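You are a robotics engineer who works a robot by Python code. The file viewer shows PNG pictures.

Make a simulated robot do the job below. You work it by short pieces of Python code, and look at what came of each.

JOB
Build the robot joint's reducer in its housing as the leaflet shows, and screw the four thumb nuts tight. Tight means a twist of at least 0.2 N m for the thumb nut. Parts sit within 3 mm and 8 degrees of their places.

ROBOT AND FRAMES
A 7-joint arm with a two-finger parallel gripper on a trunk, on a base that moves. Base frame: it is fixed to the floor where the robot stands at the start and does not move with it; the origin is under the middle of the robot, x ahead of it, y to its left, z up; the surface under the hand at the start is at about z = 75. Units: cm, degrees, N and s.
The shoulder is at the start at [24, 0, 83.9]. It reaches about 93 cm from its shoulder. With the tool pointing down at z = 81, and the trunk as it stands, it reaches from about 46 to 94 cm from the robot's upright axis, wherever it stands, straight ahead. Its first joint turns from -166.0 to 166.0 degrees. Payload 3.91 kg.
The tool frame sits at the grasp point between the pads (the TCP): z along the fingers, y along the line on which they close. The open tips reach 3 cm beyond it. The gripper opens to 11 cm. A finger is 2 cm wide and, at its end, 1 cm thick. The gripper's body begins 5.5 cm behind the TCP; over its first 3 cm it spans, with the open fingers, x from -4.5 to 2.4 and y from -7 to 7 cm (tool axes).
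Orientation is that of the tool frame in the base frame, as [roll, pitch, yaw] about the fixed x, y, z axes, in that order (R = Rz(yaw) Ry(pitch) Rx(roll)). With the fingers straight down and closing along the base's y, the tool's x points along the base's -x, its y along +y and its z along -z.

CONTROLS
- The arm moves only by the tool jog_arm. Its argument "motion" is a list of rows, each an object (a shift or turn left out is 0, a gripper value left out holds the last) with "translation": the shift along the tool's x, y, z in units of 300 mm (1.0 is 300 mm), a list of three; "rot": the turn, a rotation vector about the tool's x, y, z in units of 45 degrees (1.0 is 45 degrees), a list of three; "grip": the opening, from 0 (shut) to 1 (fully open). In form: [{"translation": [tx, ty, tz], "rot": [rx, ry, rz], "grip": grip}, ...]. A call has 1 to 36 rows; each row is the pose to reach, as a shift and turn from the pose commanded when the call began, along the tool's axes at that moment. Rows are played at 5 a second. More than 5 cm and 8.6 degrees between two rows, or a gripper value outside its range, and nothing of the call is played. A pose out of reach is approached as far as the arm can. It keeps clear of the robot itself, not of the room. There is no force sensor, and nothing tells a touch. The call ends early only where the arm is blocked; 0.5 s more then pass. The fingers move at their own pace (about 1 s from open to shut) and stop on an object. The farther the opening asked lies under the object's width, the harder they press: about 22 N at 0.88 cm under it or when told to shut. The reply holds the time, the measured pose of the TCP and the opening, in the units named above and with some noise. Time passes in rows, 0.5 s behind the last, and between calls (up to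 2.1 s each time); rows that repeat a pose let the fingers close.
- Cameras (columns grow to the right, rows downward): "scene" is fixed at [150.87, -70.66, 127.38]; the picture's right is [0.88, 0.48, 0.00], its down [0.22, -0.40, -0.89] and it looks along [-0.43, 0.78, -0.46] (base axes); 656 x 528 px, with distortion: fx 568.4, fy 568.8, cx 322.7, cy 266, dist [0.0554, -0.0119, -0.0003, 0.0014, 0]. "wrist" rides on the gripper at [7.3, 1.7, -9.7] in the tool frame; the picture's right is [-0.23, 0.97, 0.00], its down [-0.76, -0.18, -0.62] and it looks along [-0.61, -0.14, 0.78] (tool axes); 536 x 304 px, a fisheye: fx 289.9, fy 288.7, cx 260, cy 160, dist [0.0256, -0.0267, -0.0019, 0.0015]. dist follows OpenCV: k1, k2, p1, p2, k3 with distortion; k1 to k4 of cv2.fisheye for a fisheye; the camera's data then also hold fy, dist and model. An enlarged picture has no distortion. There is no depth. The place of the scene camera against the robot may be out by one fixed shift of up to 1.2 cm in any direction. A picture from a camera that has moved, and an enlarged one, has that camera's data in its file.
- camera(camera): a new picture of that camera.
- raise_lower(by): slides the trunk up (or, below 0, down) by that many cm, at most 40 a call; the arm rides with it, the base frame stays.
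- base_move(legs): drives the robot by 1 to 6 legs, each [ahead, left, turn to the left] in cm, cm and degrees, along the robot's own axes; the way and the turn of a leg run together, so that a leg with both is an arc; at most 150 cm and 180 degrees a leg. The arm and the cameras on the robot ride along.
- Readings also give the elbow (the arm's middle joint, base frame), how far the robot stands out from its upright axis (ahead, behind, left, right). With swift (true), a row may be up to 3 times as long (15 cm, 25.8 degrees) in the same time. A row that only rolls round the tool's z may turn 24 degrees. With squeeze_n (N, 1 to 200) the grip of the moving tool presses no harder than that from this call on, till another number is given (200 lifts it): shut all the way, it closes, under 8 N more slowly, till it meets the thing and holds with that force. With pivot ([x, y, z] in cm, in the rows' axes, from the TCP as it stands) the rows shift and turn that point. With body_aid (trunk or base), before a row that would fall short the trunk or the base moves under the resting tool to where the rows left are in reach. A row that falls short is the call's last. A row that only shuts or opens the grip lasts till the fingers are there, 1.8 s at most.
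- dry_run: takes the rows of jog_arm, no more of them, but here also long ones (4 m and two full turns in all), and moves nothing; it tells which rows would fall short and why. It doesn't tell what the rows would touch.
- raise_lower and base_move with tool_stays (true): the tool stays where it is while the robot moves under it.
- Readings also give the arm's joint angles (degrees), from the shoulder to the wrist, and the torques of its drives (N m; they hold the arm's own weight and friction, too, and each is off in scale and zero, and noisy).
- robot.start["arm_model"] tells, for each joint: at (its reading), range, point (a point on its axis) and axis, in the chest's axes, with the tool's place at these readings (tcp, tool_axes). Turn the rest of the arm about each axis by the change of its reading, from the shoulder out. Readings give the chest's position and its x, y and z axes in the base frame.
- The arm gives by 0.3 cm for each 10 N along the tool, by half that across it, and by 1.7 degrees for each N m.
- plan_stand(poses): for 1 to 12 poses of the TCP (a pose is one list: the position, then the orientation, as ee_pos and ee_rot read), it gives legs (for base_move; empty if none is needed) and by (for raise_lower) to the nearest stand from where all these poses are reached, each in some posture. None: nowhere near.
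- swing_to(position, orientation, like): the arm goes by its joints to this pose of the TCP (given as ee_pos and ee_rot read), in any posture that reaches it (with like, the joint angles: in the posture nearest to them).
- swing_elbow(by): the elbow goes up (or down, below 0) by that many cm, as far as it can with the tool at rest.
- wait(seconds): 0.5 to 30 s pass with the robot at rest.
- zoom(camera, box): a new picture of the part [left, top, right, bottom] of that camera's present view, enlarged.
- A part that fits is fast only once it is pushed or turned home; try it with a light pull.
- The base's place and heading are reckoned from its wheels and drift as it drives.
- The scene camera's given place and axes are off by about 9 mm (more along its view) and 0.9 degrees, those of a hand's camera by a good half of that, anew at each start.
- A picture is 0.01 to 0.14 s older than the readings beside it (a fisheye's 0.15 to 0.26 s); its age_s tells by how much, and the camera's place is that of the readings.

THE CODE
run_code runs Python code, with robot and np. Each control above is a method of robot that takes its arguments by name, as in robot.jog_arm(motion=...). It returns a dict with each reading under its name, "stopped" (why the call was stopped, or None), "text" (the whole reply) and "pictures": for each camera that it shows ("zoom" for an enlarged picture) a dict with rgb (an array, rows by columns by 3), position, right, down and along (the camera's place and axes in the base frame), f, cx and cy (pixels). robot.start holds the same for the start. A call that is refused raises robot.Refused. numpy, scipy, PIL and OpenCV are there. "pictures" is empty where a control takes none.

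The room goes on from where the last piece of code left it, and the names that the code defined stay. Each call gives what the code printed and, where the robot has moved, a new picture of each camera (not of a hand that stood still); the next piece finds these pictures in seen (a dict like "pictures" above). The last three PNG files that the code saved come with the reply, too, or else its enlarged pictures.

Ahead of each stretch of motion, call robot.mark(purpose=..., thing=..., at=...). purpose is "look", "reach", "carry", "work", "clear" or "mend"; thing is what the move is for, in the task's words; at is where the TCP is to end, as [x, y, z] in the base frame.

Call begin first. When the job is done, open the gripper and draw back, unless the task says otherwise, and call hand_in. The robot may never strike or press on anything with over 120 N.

Request:
begin()

```text
The code runs in /workdir/runs/start0.
time_s: 0.0
ee_pos: [66.74, -1.69, 101.23]
ee_rot: [180.0, 0.1, 180.0]
opening: 11.02
joint angles: [56.5, 122.5, -61.8, 87.1, -55.3, 115.2, -133.0]
joint torques: [0.95, 12.51, 6.7, -3.04, 0.04, 0.01, 0.06]
elbow: [43.03, -22.81, 105.02]
trunk travel left (down, up): [-35.4, 32.8]
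robot x, y, heading: [0.04, 0.07, 0.0]
stands out: [71.8, 34.0, 34.0, 34.0]
chest position: [14.02, 0.04, 83.81]
chest axes: [[1.0, 0.0, 0.0], [0.0, 1.0, 0.0], [0.0, 0.0, 1.0]]
at 0 s; pictures: scene, wrist
```

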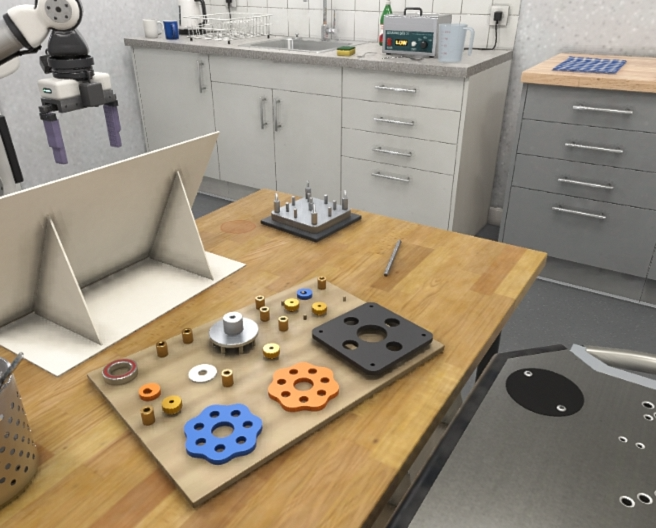

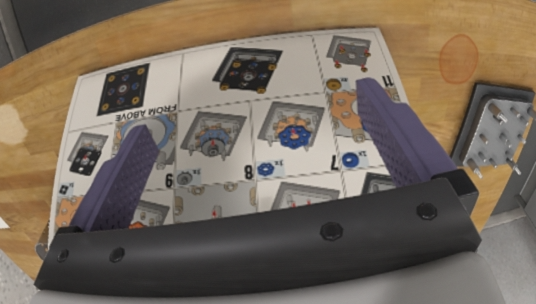

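```python
import json
from PIL import Image
print(robot.start.keys())
for k,v in robot.start.items():
    if k not in ('pictures','text'): print(k, v)
for c,p in robot.start['pictures'].items():
    print(c,{k:(v if k!='rgb' else v.shape) for k,v in p.items()})
r=robot.zoom(camera='scene',box=[80,260,280,420])
print({k:(v if k!='rgb' else v.shape) for k,v in r['pictures']['zoom'].items()})
Image.fromarray(r['pictures']['zoom']['rgb']).save('a.png')
r=robot.zoom(camera='scene',box=[240,260,450,420])
Image.fromarray(r['pictures']['zoom']['rgb']).save('b.png')
r=robot.zoom(camera='scene',box=[255,165,365,250])
Image.fromarray(r['pictures']['zoom']['rgb']).save('c.png')
```

```text
dict_keys(['stopped', 'text', 'time_s', 'ee_pos', 'ee_rot', 'opening', 'joint angles', 'joint torques', 'elbow', 'trunk travel left (down, up)', 'robot x, y, heading', 'stands out', 'chest position', 'chest axes', 'pictures', 'arm_model'])
stopped None
time_s 0.0
ee_pos [66.74, -1.69, 101.23]
ee_rot [180.0, 0.1, 180.0]
opening 11.02
joint angles [56.5, 122.5, -61.8, 87.1, -55.3, 115.2, -133.0]
joint torques [0.95, 12.51, 6.7, -3.04, 0.04, 0.01, 0.06]
elbow [43.03, -22.81, 105.02]
trunk travel left (down, up) [-35.4, 32.8]
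robot x, y, heading [0.04, 0.07, 0.0]
stands out [71.8, 34.0, 34.0, 34.0]
chest position [14.02, 0.04, 83.81]
chest axes [[1.0, 0.0, 0.0], [0.0, 1.0, 0.0], [0.0, 0.0, 1.0]]
arm_model {'at': [56.46, 122.47, -61.82, 87.08, -55.26, 115.16, -133.03], 'range': [[-164.0, 164.0], [-66.0, 124.0], [-147.0, 147.0], [2.0, 147.0], [-164.0, 164.0], [-115.0, 115.0], [-172.0, 172.0]], 'point': [[10.0, 0.0, 10.0], [10.0, 0.0, 0.0], [15.03, -7.59, 5.8], [28.88, -22.85, 20.73], [37.53, -17.83, 27.45], [52.65, -1.64, 37.86], [52.65, -1.64, 30.86]], 'axis': [[0.0, 0.0, -1.0], [-0.8335, -0.5525, 0.0], [0.4662, -0.7032, 0.5368], [-0.655, 0.1335, 0.7437], [0.6176, 0.6616, 0.4253], [-0.731, 0.6824, 0.0], [0.0001, 0.0001, -1.0]], 'slides': [False, False, False, False, False, False, False], 'tcp': [52.65, -1.64, 17.36], 'tool_axes': [[-1.0, 0.0, -0.0001], [0.0, 1.0, 0.0001], [0.0001, 0.0001, -1.0]]}
scene {'position': array([150.87, -70.66, 127.38]), 'right': array([0.8776, 0.4793, 0.    ]), 'down': array([ 0.2194, -0.4017, -0.8891]), 'along': array([-0.4262,  0.7803, -0.4577]), 'f': 568.4, 'cx': 322.7, 'cy': 266.0, 'fy': 568.8, 'dist': array([ 0.0554, -0.0119, -0.0003,  0.0014,  0.    ]), 'model': 'radial', 'age_s': 0.018, 'rgb': (528, 656, 3)}
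wrist {'position': array([5.9320e+01, 1.0000e-01, 1.1107e+02]), 'right': array([ 2.266e-01,  9.739e-01, -5.000e-04]), 'down': array([ 0.7625, -0.1771,  0.6223]), 'along': array([ 0.606 , -0.1415, -0.7827]), 'f': 289.9, 'cx': 260.0, 'cy': 160.0, 'fy': 288.7, 'dist': array([ 0.0256, -0.0267, -0.0019,  0.0015]), 'model': 'fisheye', 'age_s': 0.257, 'rgb': (304, 536, 3)}
{'position': array([150.87, -70.66, 127.38]), 'right': array([0.8776, 0.4793, 0.    ]), 'down': array([ 0.2194, -0.4017, -0.8891]), 'along': array([-0.4262,  0.7803, -0.4577]), 'f': 1880.8, 'cx': 796.8, 'cy': 19.8, 'age_s': 0.018, 'rgb': (527, 656, 3)}
at 0 s; pictures: a.png, b.png, c.png
```

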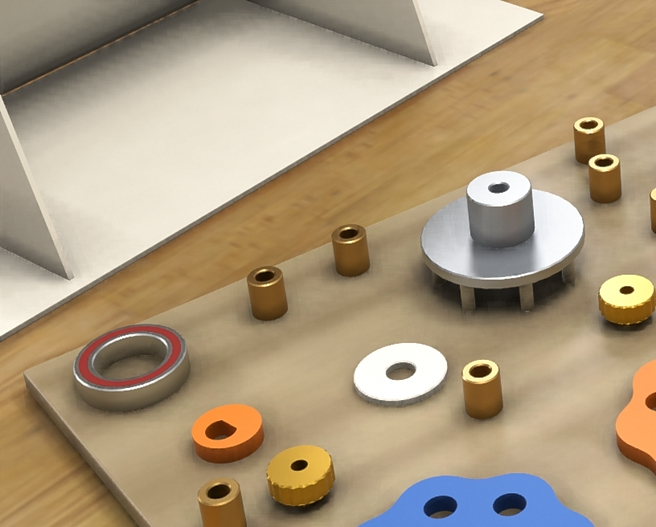

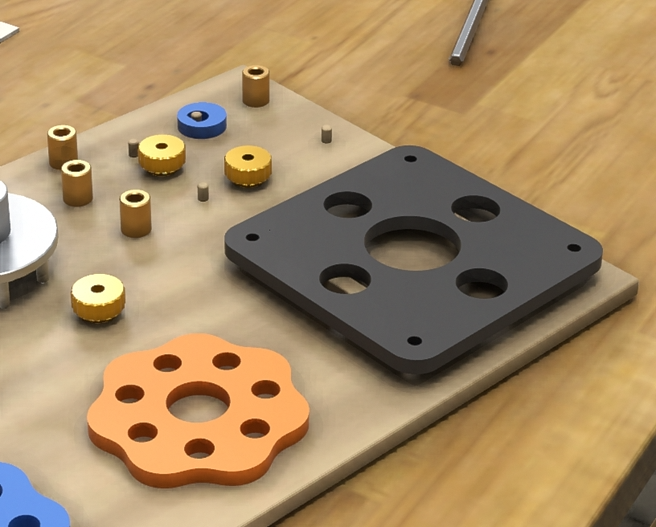

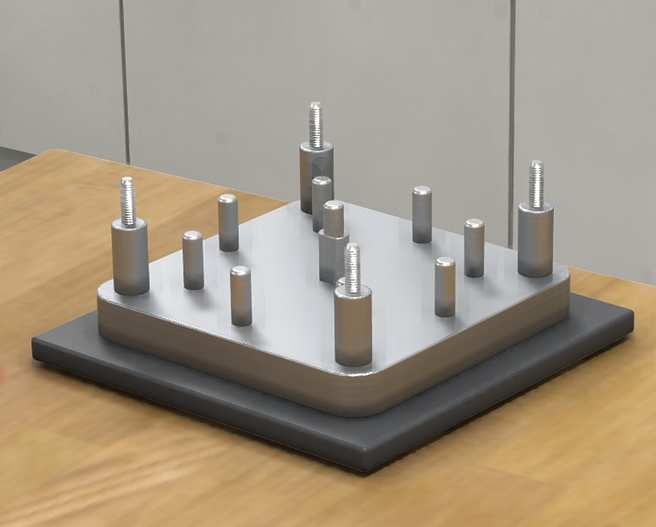

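```python
for n,b in zip('abc',[[50,20,250,200],[170,20,370,200],[270,20,470,200]]):
    r=robot.zoom(camera='wrist',box=b)
    print({k:(v if k!='rgb' else v.shape) for k,v in r['pictures']['zoom'].items()})
    Image.fromarray(r['pictures']['zoom']['rgb']).rotate(180).save(n+'.png')
```

```text
{'position': array([5.9320e+01, 1.0000e-01, 1.1107e+02]), 'right': array([ 2.266e-01,  9.739e-01, -5.000e-04]), 'down': array([ 0.7625, -0.1771,  0.6223]), 'along': array([ 0.606 , -0.1415, -0.7827]), 'f': 566.1, 'cx': 555.5, 'cy': 405.9, 'age_s': 0.257, 'rgb': (536, 536, 3)}
{'position': array([5.9320e+01, 1.0000e-01, 1.1107e+02]), 'right': array([ 2.266e-01,  9.739e-01, -5.000e-04]), 'down': array([ 0.7625, -0.1771,  0.6223]), 'along': array([ 0.606 , -0.1415, -0.7827]), 'f': 687.1, 'cx': 238.6, 'cy': 407.6, 'age_s': 0.257, 'rgb': (536, 536, 3)}
{'position': array([5.9320e+01, 1.0000e-01, 1.1107e+02]), 'right': array([ 2.266e-01,  9.739e-01, -5.000e-04]), 'down': array([ 0.7625, -0.1771,  0.6223]), 'along': array([ 0.606 , -0.1415, -0.7827]), 'f': 566.1, 'cx': -19.9, 'cy': 405.9, 'age_s': 0.257, 'rgb': (536, 536, 3)}
at 0 s; pictures: a.png, b.png, c.png
```

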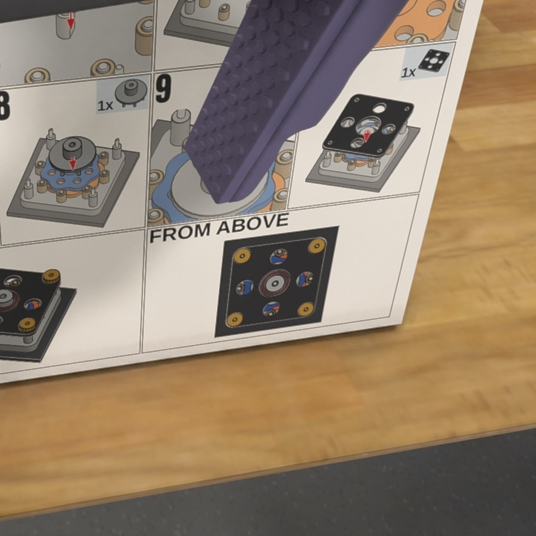

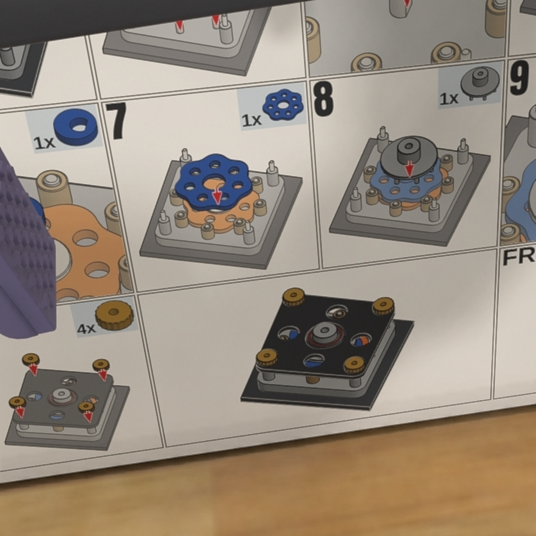

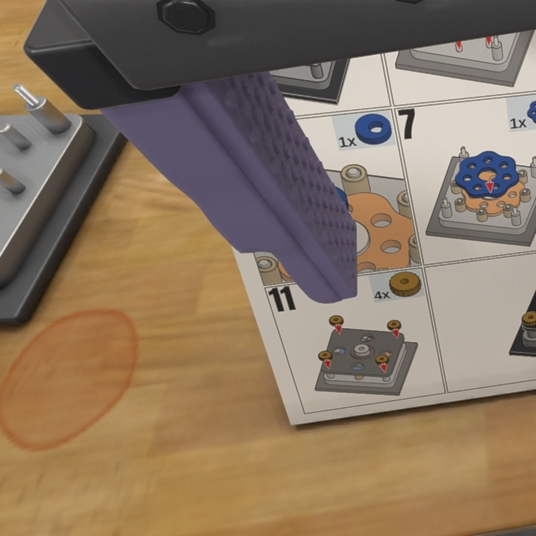

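```python
import cv2
from scipy.spatial.transform import Rotation as Rot
np.set_printoptions(precision=2,suppress=True,linewidth=150)
def Kof(p): return np.array([[p['f'],0,p['cx']],[0,p.get('fy',p['f']),p['cy']],[0,0,1.]])
def Rof(p): return np.array([p['right'],p['down'],p['along']],float)
def ray(p,uv):
    uv=np.array(uv,float).reshape(-1,1,2)
    m=p.get('model')
    if m=='fisheye': n=cv2.fisheye.undistortPoints(uv,Kof(p),np.array(p['dist'],float))
    elif m=='radial': n=cv2.undistortPoints(uv,Kof(p),np.array(p['dist'],float))
    else: n=cv2.undistortPoints(uv,Kof(p),None)
    n=n.reshape(-1,2); d=np.c_[n,np.ones(len(n))]@Rof(p)
    return d/np.linalg.norm(d,axis=1)[:,None]
def onz(p,uv,z):
    d=ray(p,uv); o=np.array(p['position'],float)
    t=(np.array(z)-o[2])/d[:,2]
    return o+d*t[:,None]
def proj(p,X):
    X=np.array(X,float).reshape(-1,3); c=(X-np.array(p['position']))@Rof(p).T
    m=p.get('model')
    if m=='fisheye': uv,_=cv2.fisheye.projectPoints(c.reshape(-1,1,3),np.zeros(3),np.zeros(3),Kof(p),np.array(p['dist'],float))
    elif m=='radial': uv,_=cv2.projectPoints(c,np.zeros(3),np.zeros(3),Kof(p),np.array(p['dist'],float))
    else: uv,_=cv2.projectPoints(c,np.zeros(3),np.zeros(3),Kof(p),None)
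    return uv.reshape(-1,2)
def tri(ps,uvs):
    A=np.zeros((3,3));b=np.zeros(3)
    for p,uv in zip(ps,uvs):
        d=ray(p,uv)[0];M=np.eye(3)-np.outer(d,d);A+=M;b+=M@np.array(p['position'])
    X=np.linalg.solve(A,b)
    return X,[float(np.linalg.norm(np.cross(X-np.array(p['position']),ray(p,uv)[0]))) for p,uv in zip(ps,uvs)]
S0=robot.start['pictures']['scene'];W0=robot.start['pictures']['wrist']
pts={'mat L':(88,374),'mat near':(195,503),'mat R':(444,346),'mat far':(322,276),'housing base L':(261,222),'hb near':(316,241),'hb R':(361,219),
'table far corner':(265,189),'table R corner':(546,253),'stand base far':(246,265),'stand base near':(58,374),'cover':(371,335),'orange':(304,385),'blue':(223,431),'bearing':(120,372),'hub':(233,345),'cup':(10,490)}
for k,v in pts.items(): print(k,onz(S0,v,75)[0])
print(onz(W0,[(382,27),(79,76),(459,57),(478,83),(458,165)],75))
print(tri([S0,W0],[(237,227),(459,57)]))
print(proj(S0,[[66.74,-1.69+5.5,101.23-3],[66.74,-1.69-5.5,101.23-3]]))
```

```text
mat L [ 88.5  -28.04  75.  ]
mat near [117.12 -38.38  75.  ]
mat R [132.07   3.63  75.  ]
mat far [104.01  14.84  75.  ]
housing base L [78.37 31.59 75.  ]
hb near [95.04 28.48 75.  ]
hb R [98.36 44.61 75.  ]
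table far corner [66.31 51.32 75.  ]
table R corner [140.13  46.15  75.  ]
stand base far [88.29 11.6  75.  ]
stand base near [ 84.68 -30.07  75.  ]
cover [120.75   0.89  75.  ]
orange [117.55 -15.24  75.  ]
blue [113.02 -28.07  75.  ]
bearing [ 92.24 -25.52  75.  ]
hub [102.72 -12.14  75.  ]
cup [ 97.56 -46.69  75.  ]
[[ 69.48  13.77  75.  ]
 [ 65.66 -28.89  75.  ]
 [ 74.96  26.43  75.  ]
 [ 79.77  30.99  75.  ]
 [ 96.99  30.1   75.  ]]
(array([75.04, 26.56, 74.89]), [0.04656606398764245, 0.04656606398764159])
[[119.16 145.96]
 [ 70.23 160.92]]
at 0 s; pictures: none, as the robot has not moved
```

```python
A=np.array([69.48,13.77,75]);B=np.array([65.66,-28.89,75]);e=(B-A)/np.linalg.norm(B-A)
d=ray(S0,(219,131))[0];o=S0['position'];t=((A-o)@e)/(d@e);T=o+t*d;print('top corner',T,np.linalg.norm(T-A),np.linalg.norm(B-A))
print('table edge',onz(W0,[(10,62),(100,22),(170,4),(400,0),(480,20),(530,48)],75))
print(onz(S0,[(546,253),(380,505),(265,189),(200,220)],75))
r=robot.zoom(camera='scene',box=[400,250,656,528]);Image.fromarray(r['pictures']['zoom']['rgb']).save('a.png')
r=robot.zoom(camera='scene',box=[0,0,260,260]);Image.fromarray(r['pictures']['zoom']['rgb']).save('b.png')
Image.fromarray(W0['rgb']).resize((1072,608),Image.LANCZOS).save('c.png')
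print(robot.plan_stand(poses=[[121,1,79,180,0,180],[113,-28,79,180,0,180],[88,38,80,180,0,180],[92,-25,79,180,0,180]]))
```

```text
top corner [ 83.59  12.51 101.25] 29.82610120586732 42.83068993140316
table edge [[ 57.85 -41.73  75.  ]
 [ 59.67 -21.72  75.  ]
 [ 60.99 -11.58  75.  ]
 [ 66.04  16.63  75.  ]
 [ 69.22  30.31  75.  ]
 [ 73.93  43.5   75.  ]]
[[140.13  46.15  75.  ]
 [135.21 -28.84  75.  ]
 [ 66.31  51.32  75.  ]
 [ 64.97  25.62  75.  ]]
{'stopped': None, 'text': 'legs: [[45.0, 0.0, 0.0]]\nby: 0.0', 'legs': [[45.0, 0.0, 0.0]], 'by': 0.0, 'pictures': {}}
at 0 s; pictures: scene, wrist, a.png, b.png, c.png
```

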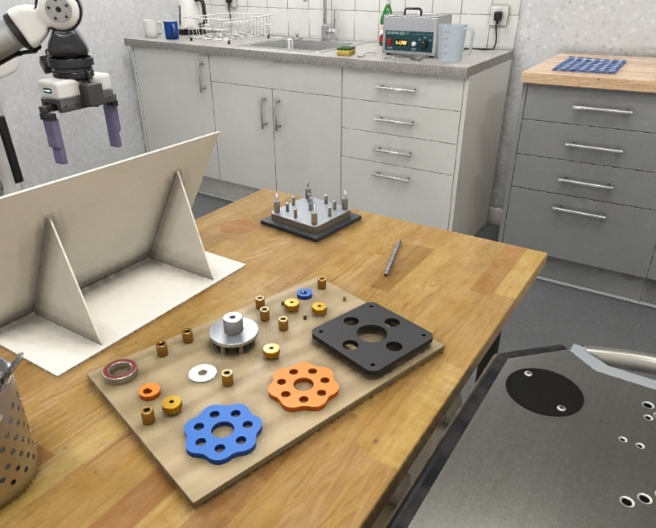

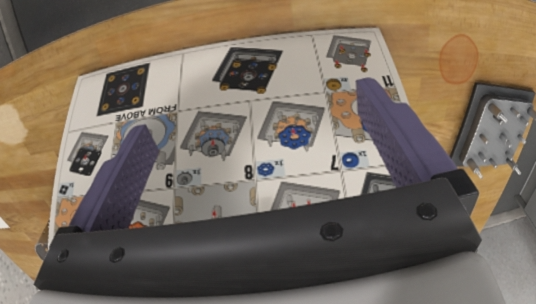

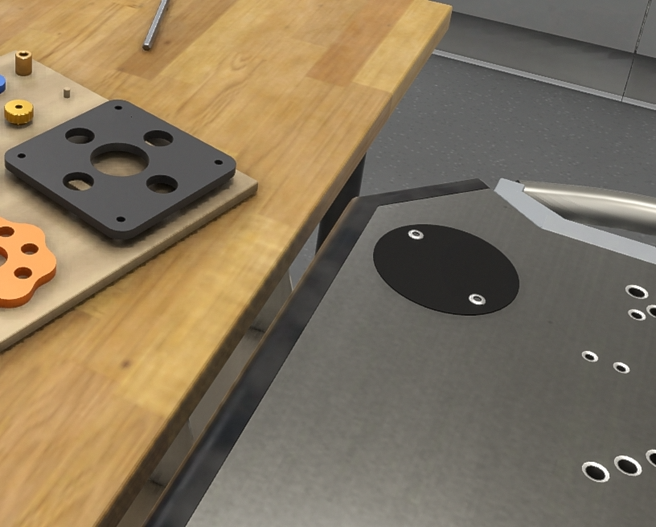

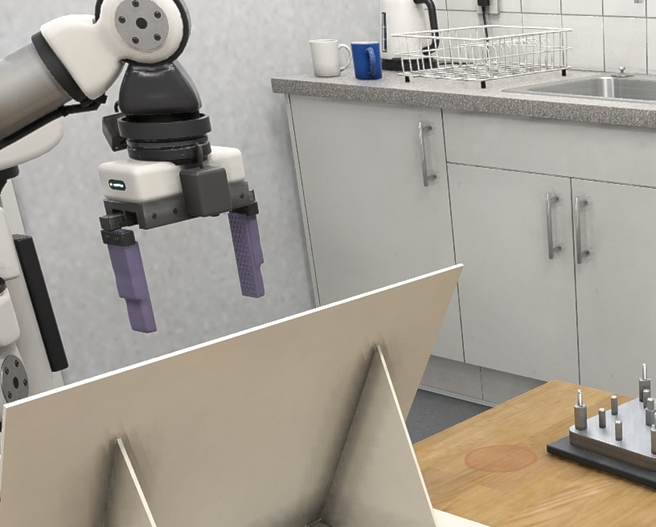

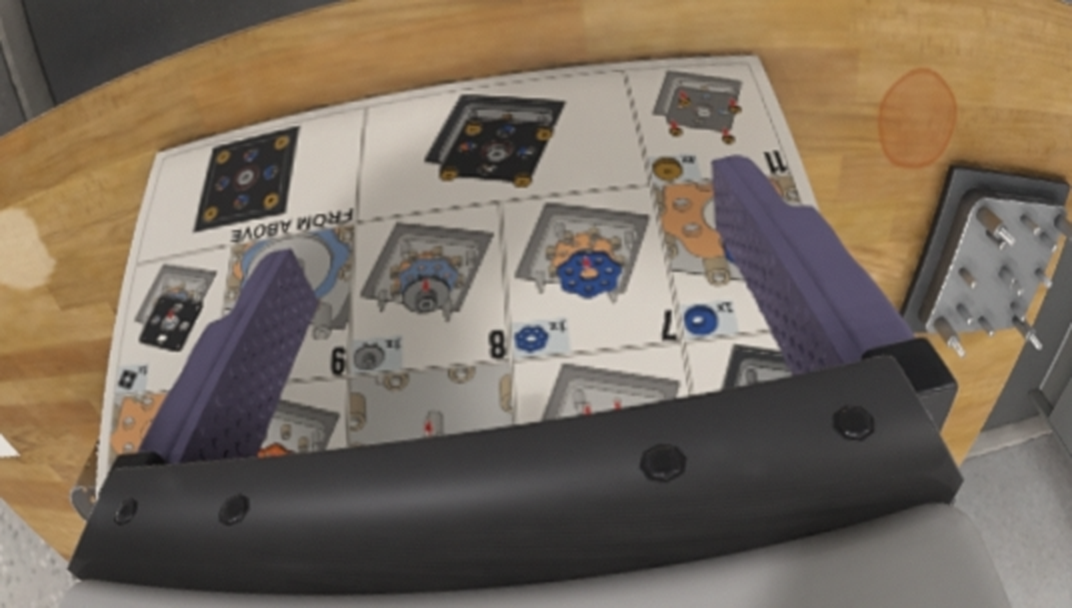

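```python
robot.mark(purpose='look',thing='leaflet',at=[66.7,-1.7,131.2])
r=robot.raise_lower(by=30)
print(r['text'])
W1=robot.camera(camera='wrist')['pictures']['wrist']
```

```text
time_s: 4.3
ee_pos: [66.68, -1.64, 131.18]
ee_rot: [180.0, 0.1, 180.0]
opening: 11.02
joint angles: [56.5, 122.4, -61.8, 87.2, -55.3, 115.1, -133.0]
joint torques: [0.63, 12.26, 6.64, -3.55, 0.01, -0.01, -0.01]
elbow: [42.75, -22.77, 134.36]
trunk travel left (down, up): [-65.4, 2.8]
robot x, y, heading: [0.04, 0.07, 0.0]
stands out: [71.8, 34.0, 34.0, 34.0]
chest position: [14.02, 0.07, 114.01]
chest axes: [[1.0, 0.0, 0.0001], [0.0, 1.0, 0.0], [-0.0001, 0.0, 1.0]]
at 4 s; pictures: scene, wrist
```

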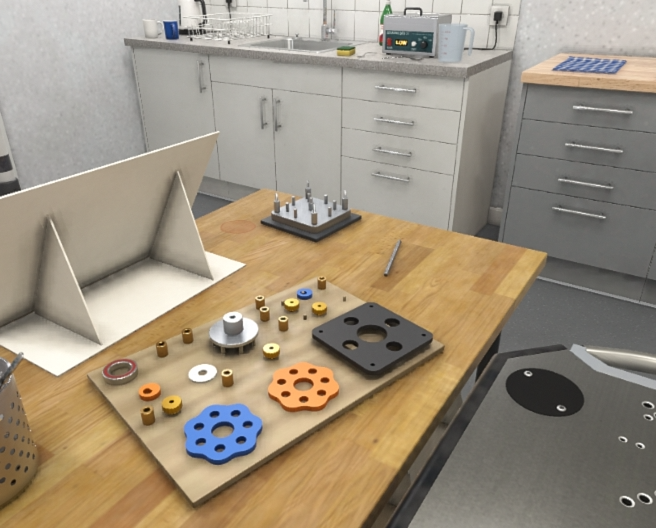

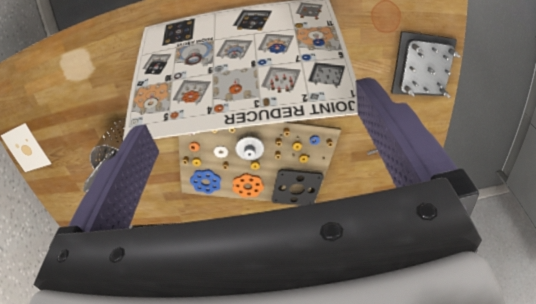

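```python
def Z(cam,box,name=None,rot=0,up=1):
    p=robot.zoom(camera=cam,box=[int(round(b)) for b in box])['pictures']['zoom']
    if name:
        im=Image.fromarray(p['rgb']).rotate(rot)
        if up!=1: im=im.resize((int(im.width*up),int(im.height*up)),Image.LANCZOS)
        im.save(name+'.png')
    return p
Z('wrist',[255,35,365,125],'a',180,1.6);Z('wrist',[185,40,285,130],'b',180,1.6);Z('wrist',[120,45,220,135],'c',180,1.6)
```

```text
at 4 s; pictures: a.png, b.png, c.png
```

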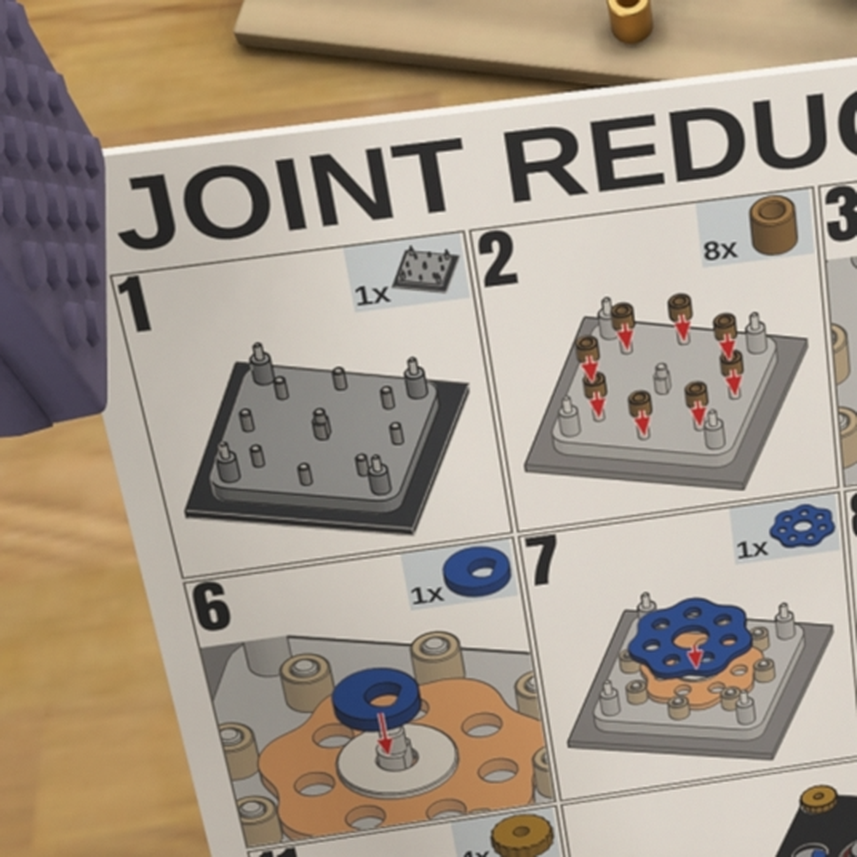

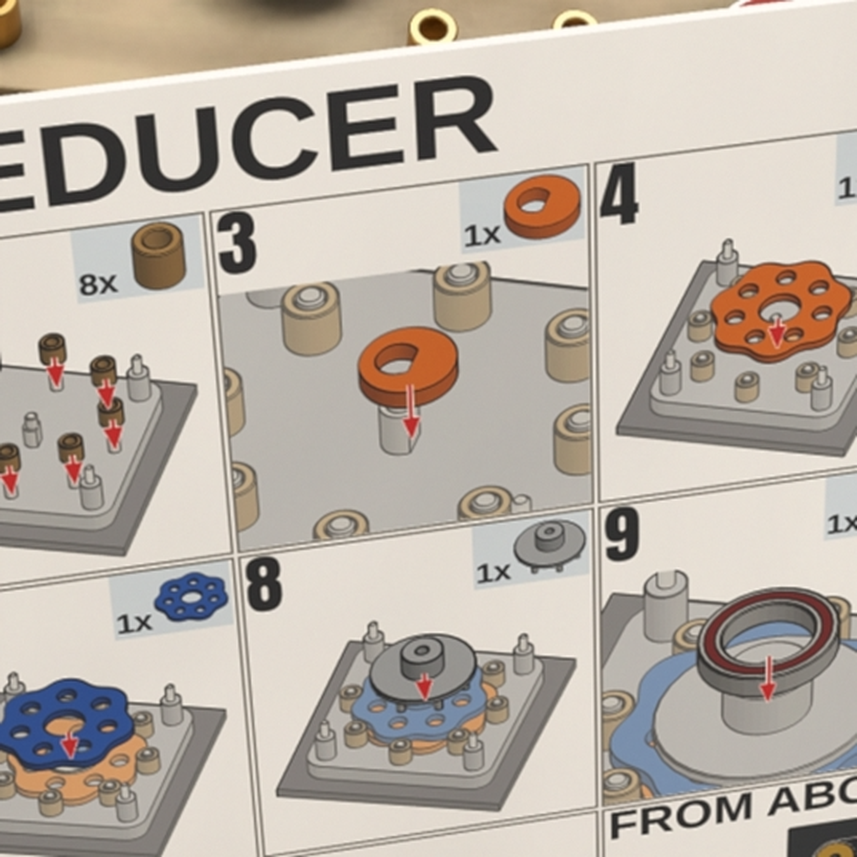

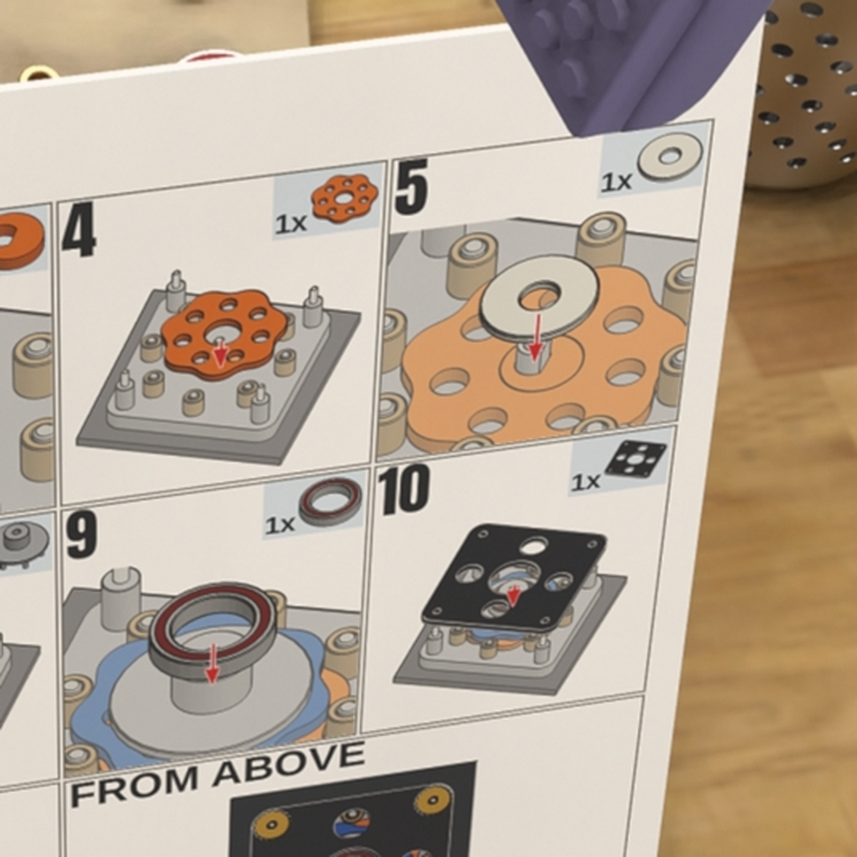

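```python
L3=Z('wrist',[212,62,262,112],'a',180,1.6);L6=Z('wrist',[295,15,345,65],'b',180,1.6);H1=Z('wrist',[390,25,465,100],'c',180,1.6)
```

```text
at 4 s; pictures: a.png, b.png, c.png
```

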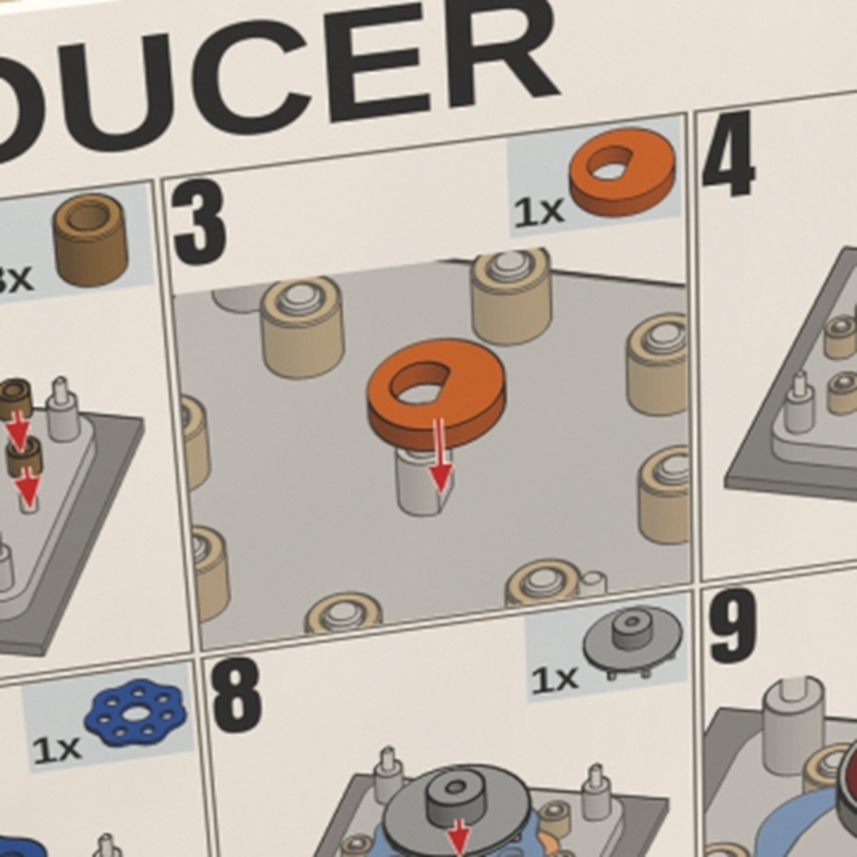

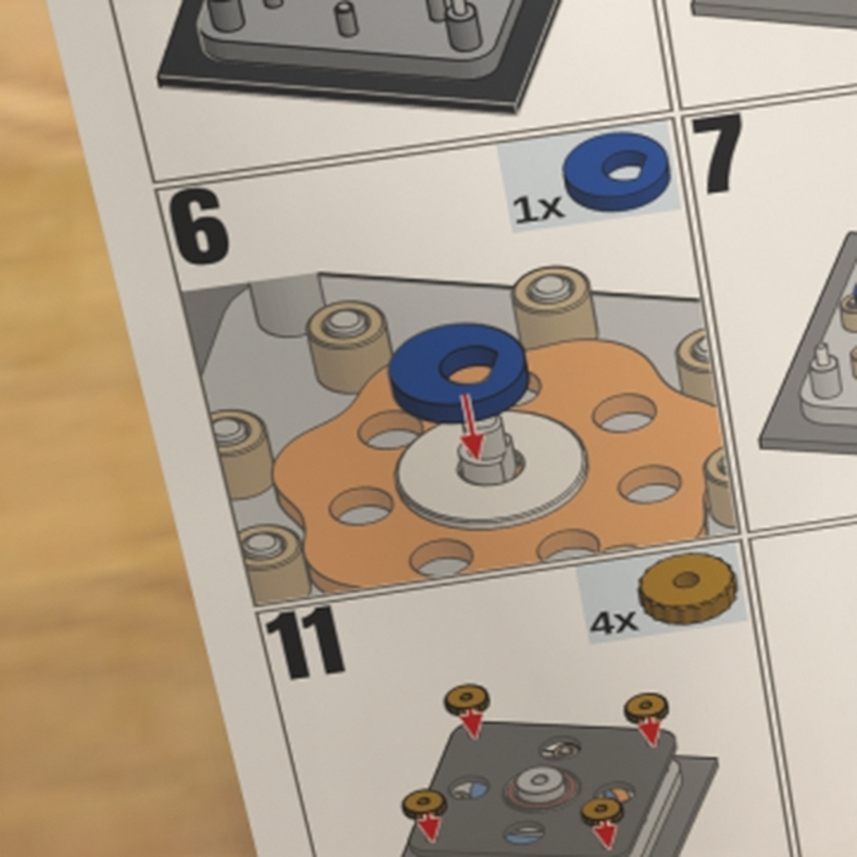

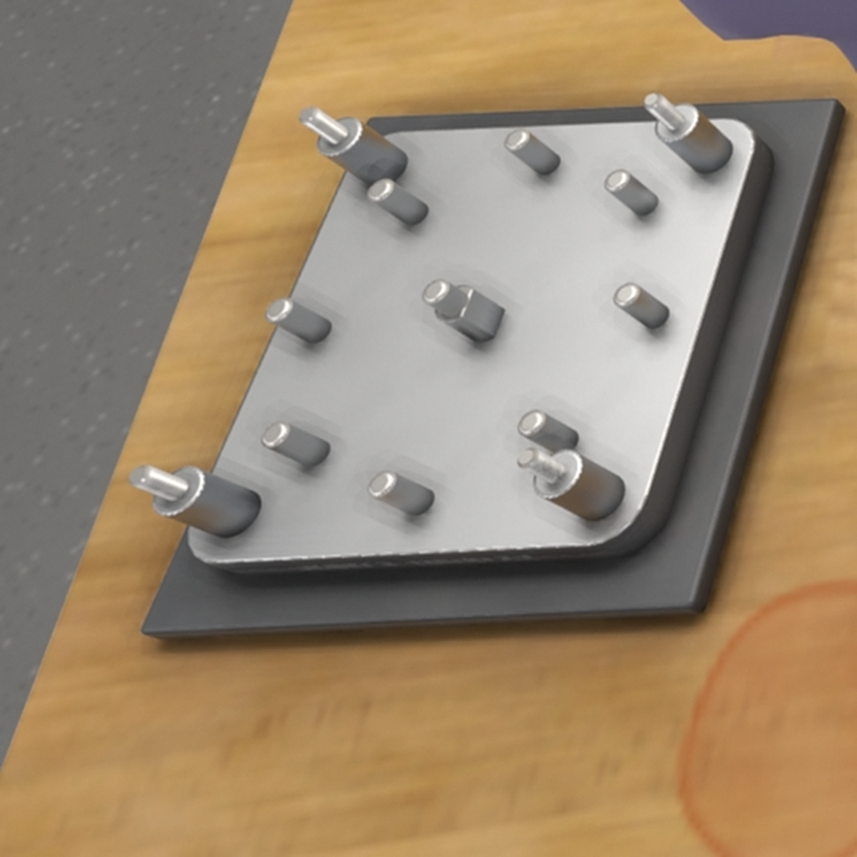

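```python
M1=Z('wrist',[175,120,265,210],'a',180,1.6);M2=Z('wrist',[255,120,345,210],'b',180,1.6);Z('wrist',[160,0,280,60],'c',180,1.6)
```

```text
at 4 s; pictures: a.png, b.png, c.png
```

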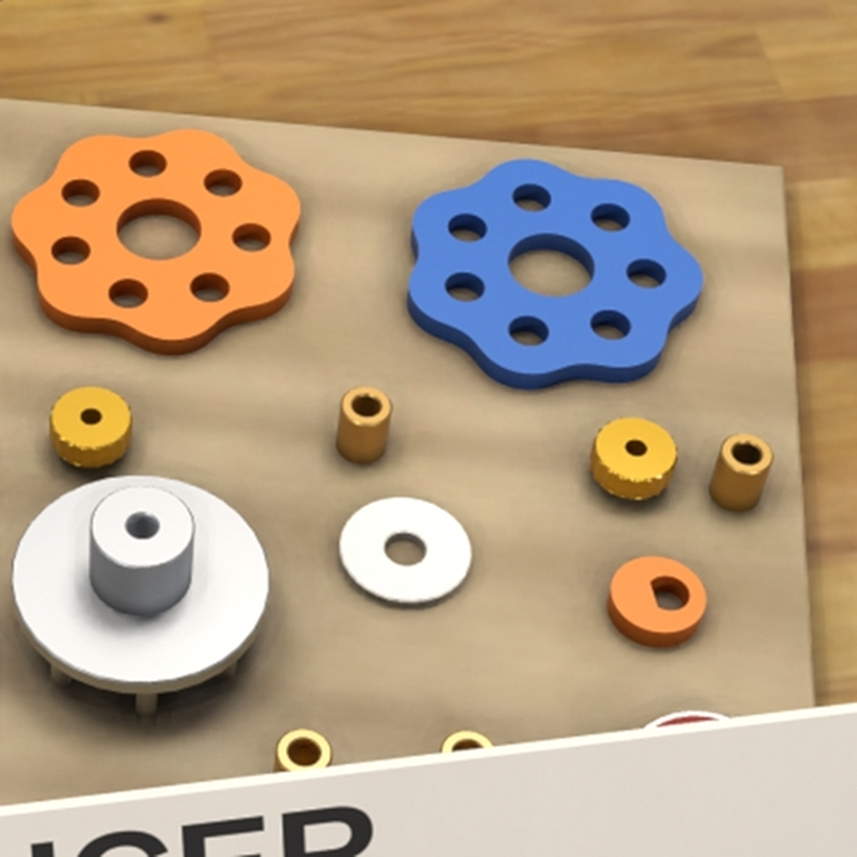

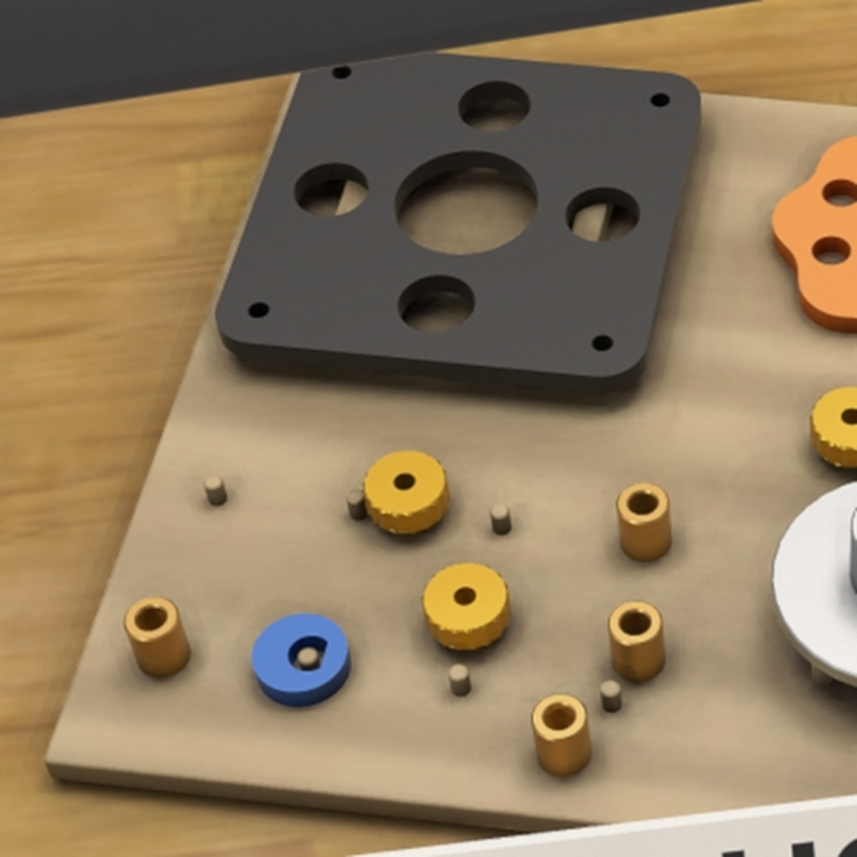

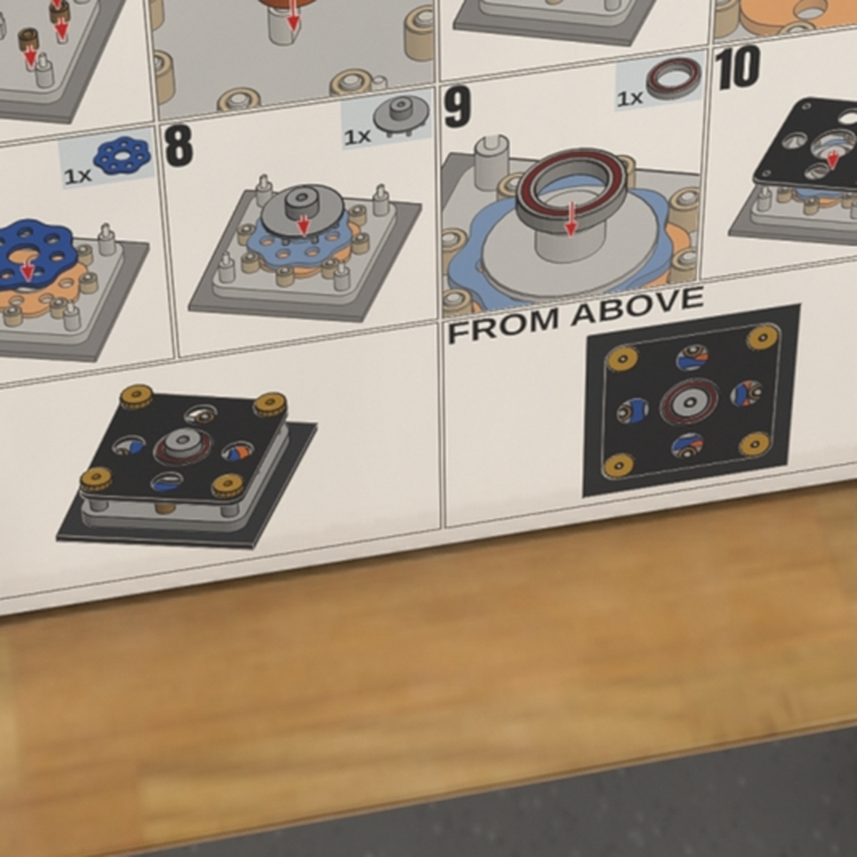

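```python
Z('wrist',[0,0,200,200],'a',180,1.6);Z('wrist',[380,0,536,200],'b',180,1.6);Z('scene',[380,310,530,500],'c',0,1.4)
AM=robot.start['arm_model']
Q0=np.array(AM['at']);PT=np.array(AM['point']);AX=np.array(AM['axis']);AX=AX/np.linalg.norm(AX,axis=1)[:,None];RNG=np.array(AM['range'])
def fk(q,chest=np.zeros(3),head=0):
    R=np.eye(3);t=np.zeros(3);P=[];Ax=[]
    for i in range(7):
        P.append(R@PT[i]+t);Ax.append(R@AX[i])
        Ri=Rot.from_rotvec(AX[i]*np.radians(q[i]-Q0[i])).as_matrix();ti=PT[i]-Ri@PT[i]
        t=R@ti+t;R=R@Ri
    H=Rot.from_euler('z',head,degrees=True).as_matrix()
    p=R@np.array(AM['tcp'])+t;Rt=R@np.array(AM['tool_axes']).T
    return H@p+chest,H@Rt,np.array(P)@H.T+chest,np.array(Ax)@H.T
for q4 in [2,10,20,30,45,60,90,120,147]:
    q=Q0.copy();q[3]=q4;_,_,P,_=fk(q);print(q4,np.linalg.norm(P[5]-P[1]))
print('edge',onz(W1,[(20,55),(60,28),(110,8),(466,10),(467,60),(466,120)],75))
```

```text
2 72.10801517114392
10 72.33720097162424
20 72.12812583790118
30 71.37011211474041
45 69.21758343300672
60 65.88072270886775
90 55.901670927569114
120 42.113012661454334
147 27.218271373698357
edge [[ 56.61 -70.59  75.  ]
 [ 56.24 -51.99  75.  ]
 [ 57.7  -35.7   75.  ]
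 [ 74.53  50.23  75.  ]
 [ 88.92  51.34  75.  ]
 [109.25  54.19  75.  ]]
at 4 s; pictures: a.png, b.png, c.png
```

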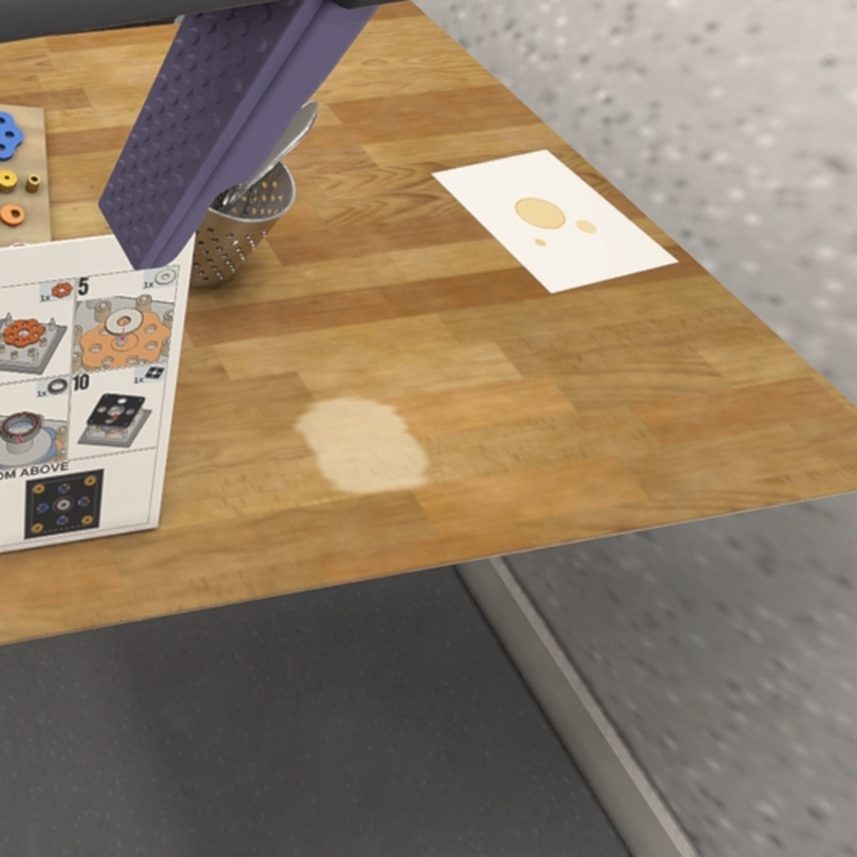

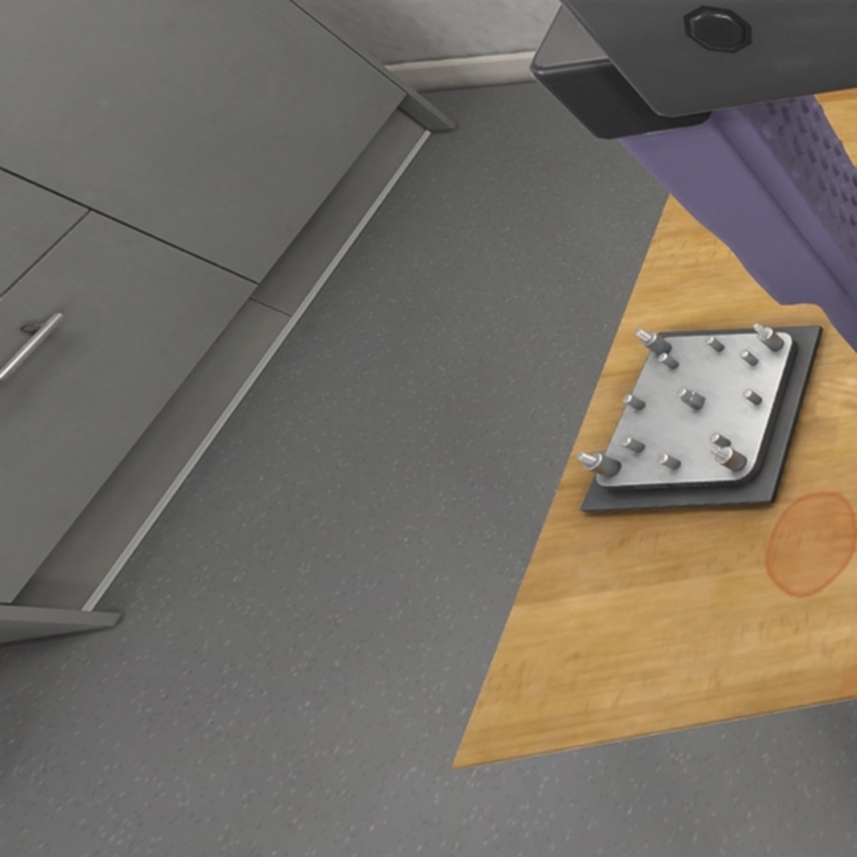

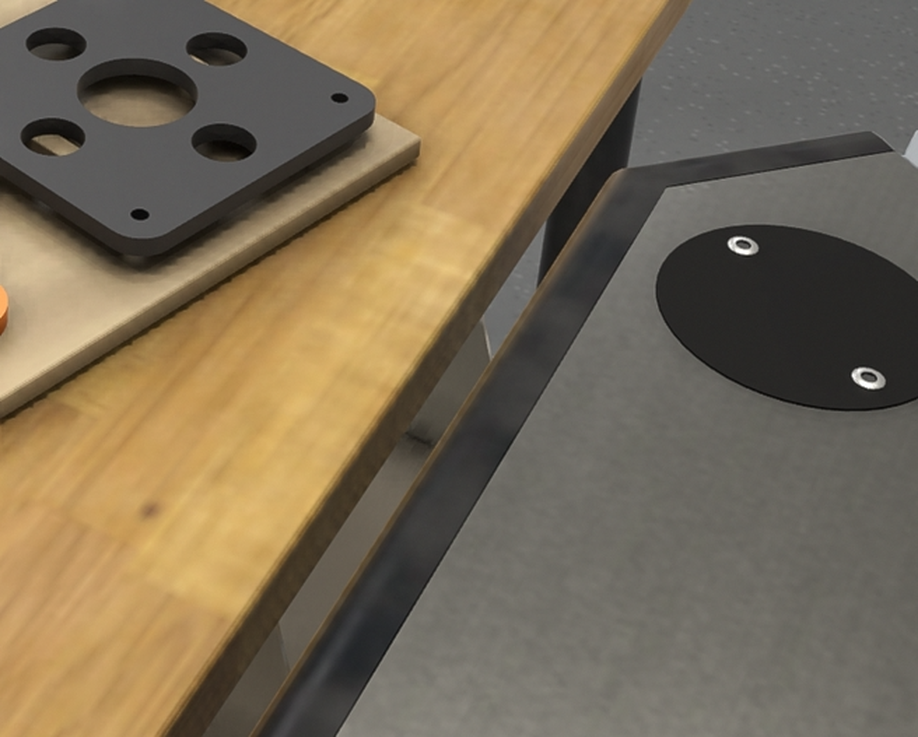

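```python
robot.mark(purpose='reach',thing='rollers on the parts mat',at=[96.7,1.4,131.2])
r=robot.base_move(legs=[[30,3,0]])
print(r['text'])
W2=robot.camera(camera='wrist')['pictures']['wrist']
```

```text
time_s: 6.8
ee_pos: [96.78, 1.22, 131.27]
ee_rot: [180.0, 0.1, 180.0]
opening: 11.02
joint angles: [56.4, 122.4, -61.8, 87.1, -55.3, 115.2, -133.0]
joint torques: [0.26, 12.82, 6.94, -3.33, 0.04, -0.09, 0.06]
elbow: [73.38, -19.81, 134.69]
trunk travel left (down, up): [-65.4, 2.9]
robot x, y, heading: [30.19, 2.85, -0.2]
stands out: [71.8, 34.0, 34.0, 34.0]
chest position: [44.38, 2.98, 113.86]
chest axes: [[1.0, -0.0003, 0.0003], [0.0003, 1.0, 0.0001], [-0.0003, -0.0001, 1.0]]
at 7 s; pictures: scene, wrist
```

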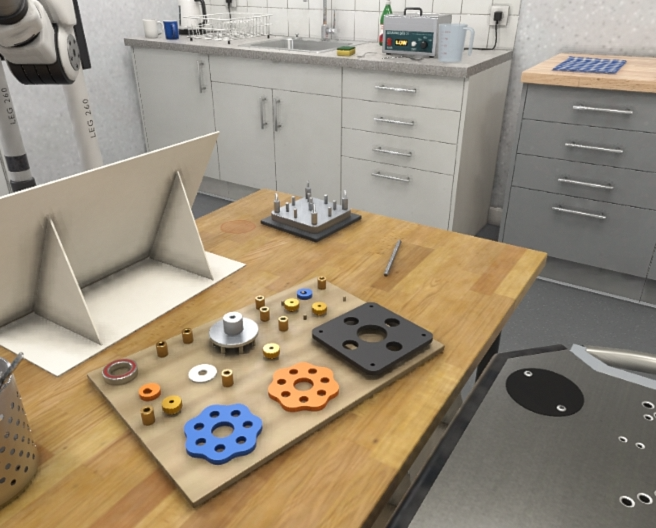

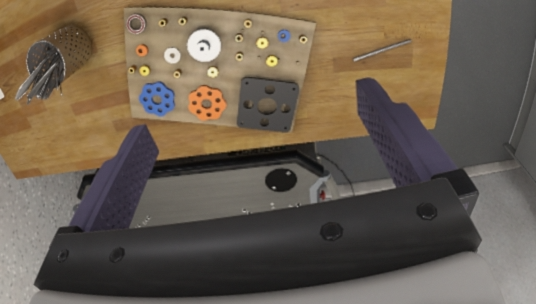

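```python
M3=Z('wrist',[115,0,205,90],'a',0,1.6);M4=Z('wrist',[228,5,318,95],'b',0,1.6);M5=Z('wrist',[230,62,305,137],'c',0,1.6)
M6=Z('wrist',[135,55,235,130])
for p in (M1,M2,M3,M4,M5,M6,H1): print(p['position'],p['f'],p['cx'],p['cy'],p['rgb'].shape)
import pickle
SZ={}
for k,b in {'m1':[90,340,200,428],'m2':[170,295,280,383],'m3':[240,265,350,353],'m4':[305,290,440,398],'m5':[180,390,290,478],'m6':[250,345,360,433],'h':[255,165,365,253]}.items(): SZ[k]=Z('scene',b)
```

```text
[ 59.13   0.16 140.93] 1659.4 505.7 237.7 (536, 536, 3)
[ 59.13   0.16 140.93] 1659.4 29.8 237.7 (536, 536, 3)
[ 89.63   3.02 141.  ] 1243.2 771.3 846.3 (536, 536, 3)
[ 89.63   3.02 141.  ] 1442.0 194.4 865.6 (536, 536, 3)
[ 89.63   3.02 141.  ] 1950.8 214.6 691.8 (536, 536, 3)
[ 89.63   3.02 141.  ] 1361.8 653.8 614.9 (536, 536, 3)
[ 59.13   0.16 140.93] 1185.5 -576.5 768.8 (536, 536, 3)
at 7 s; pictures: a.png, b.png, c.png
```

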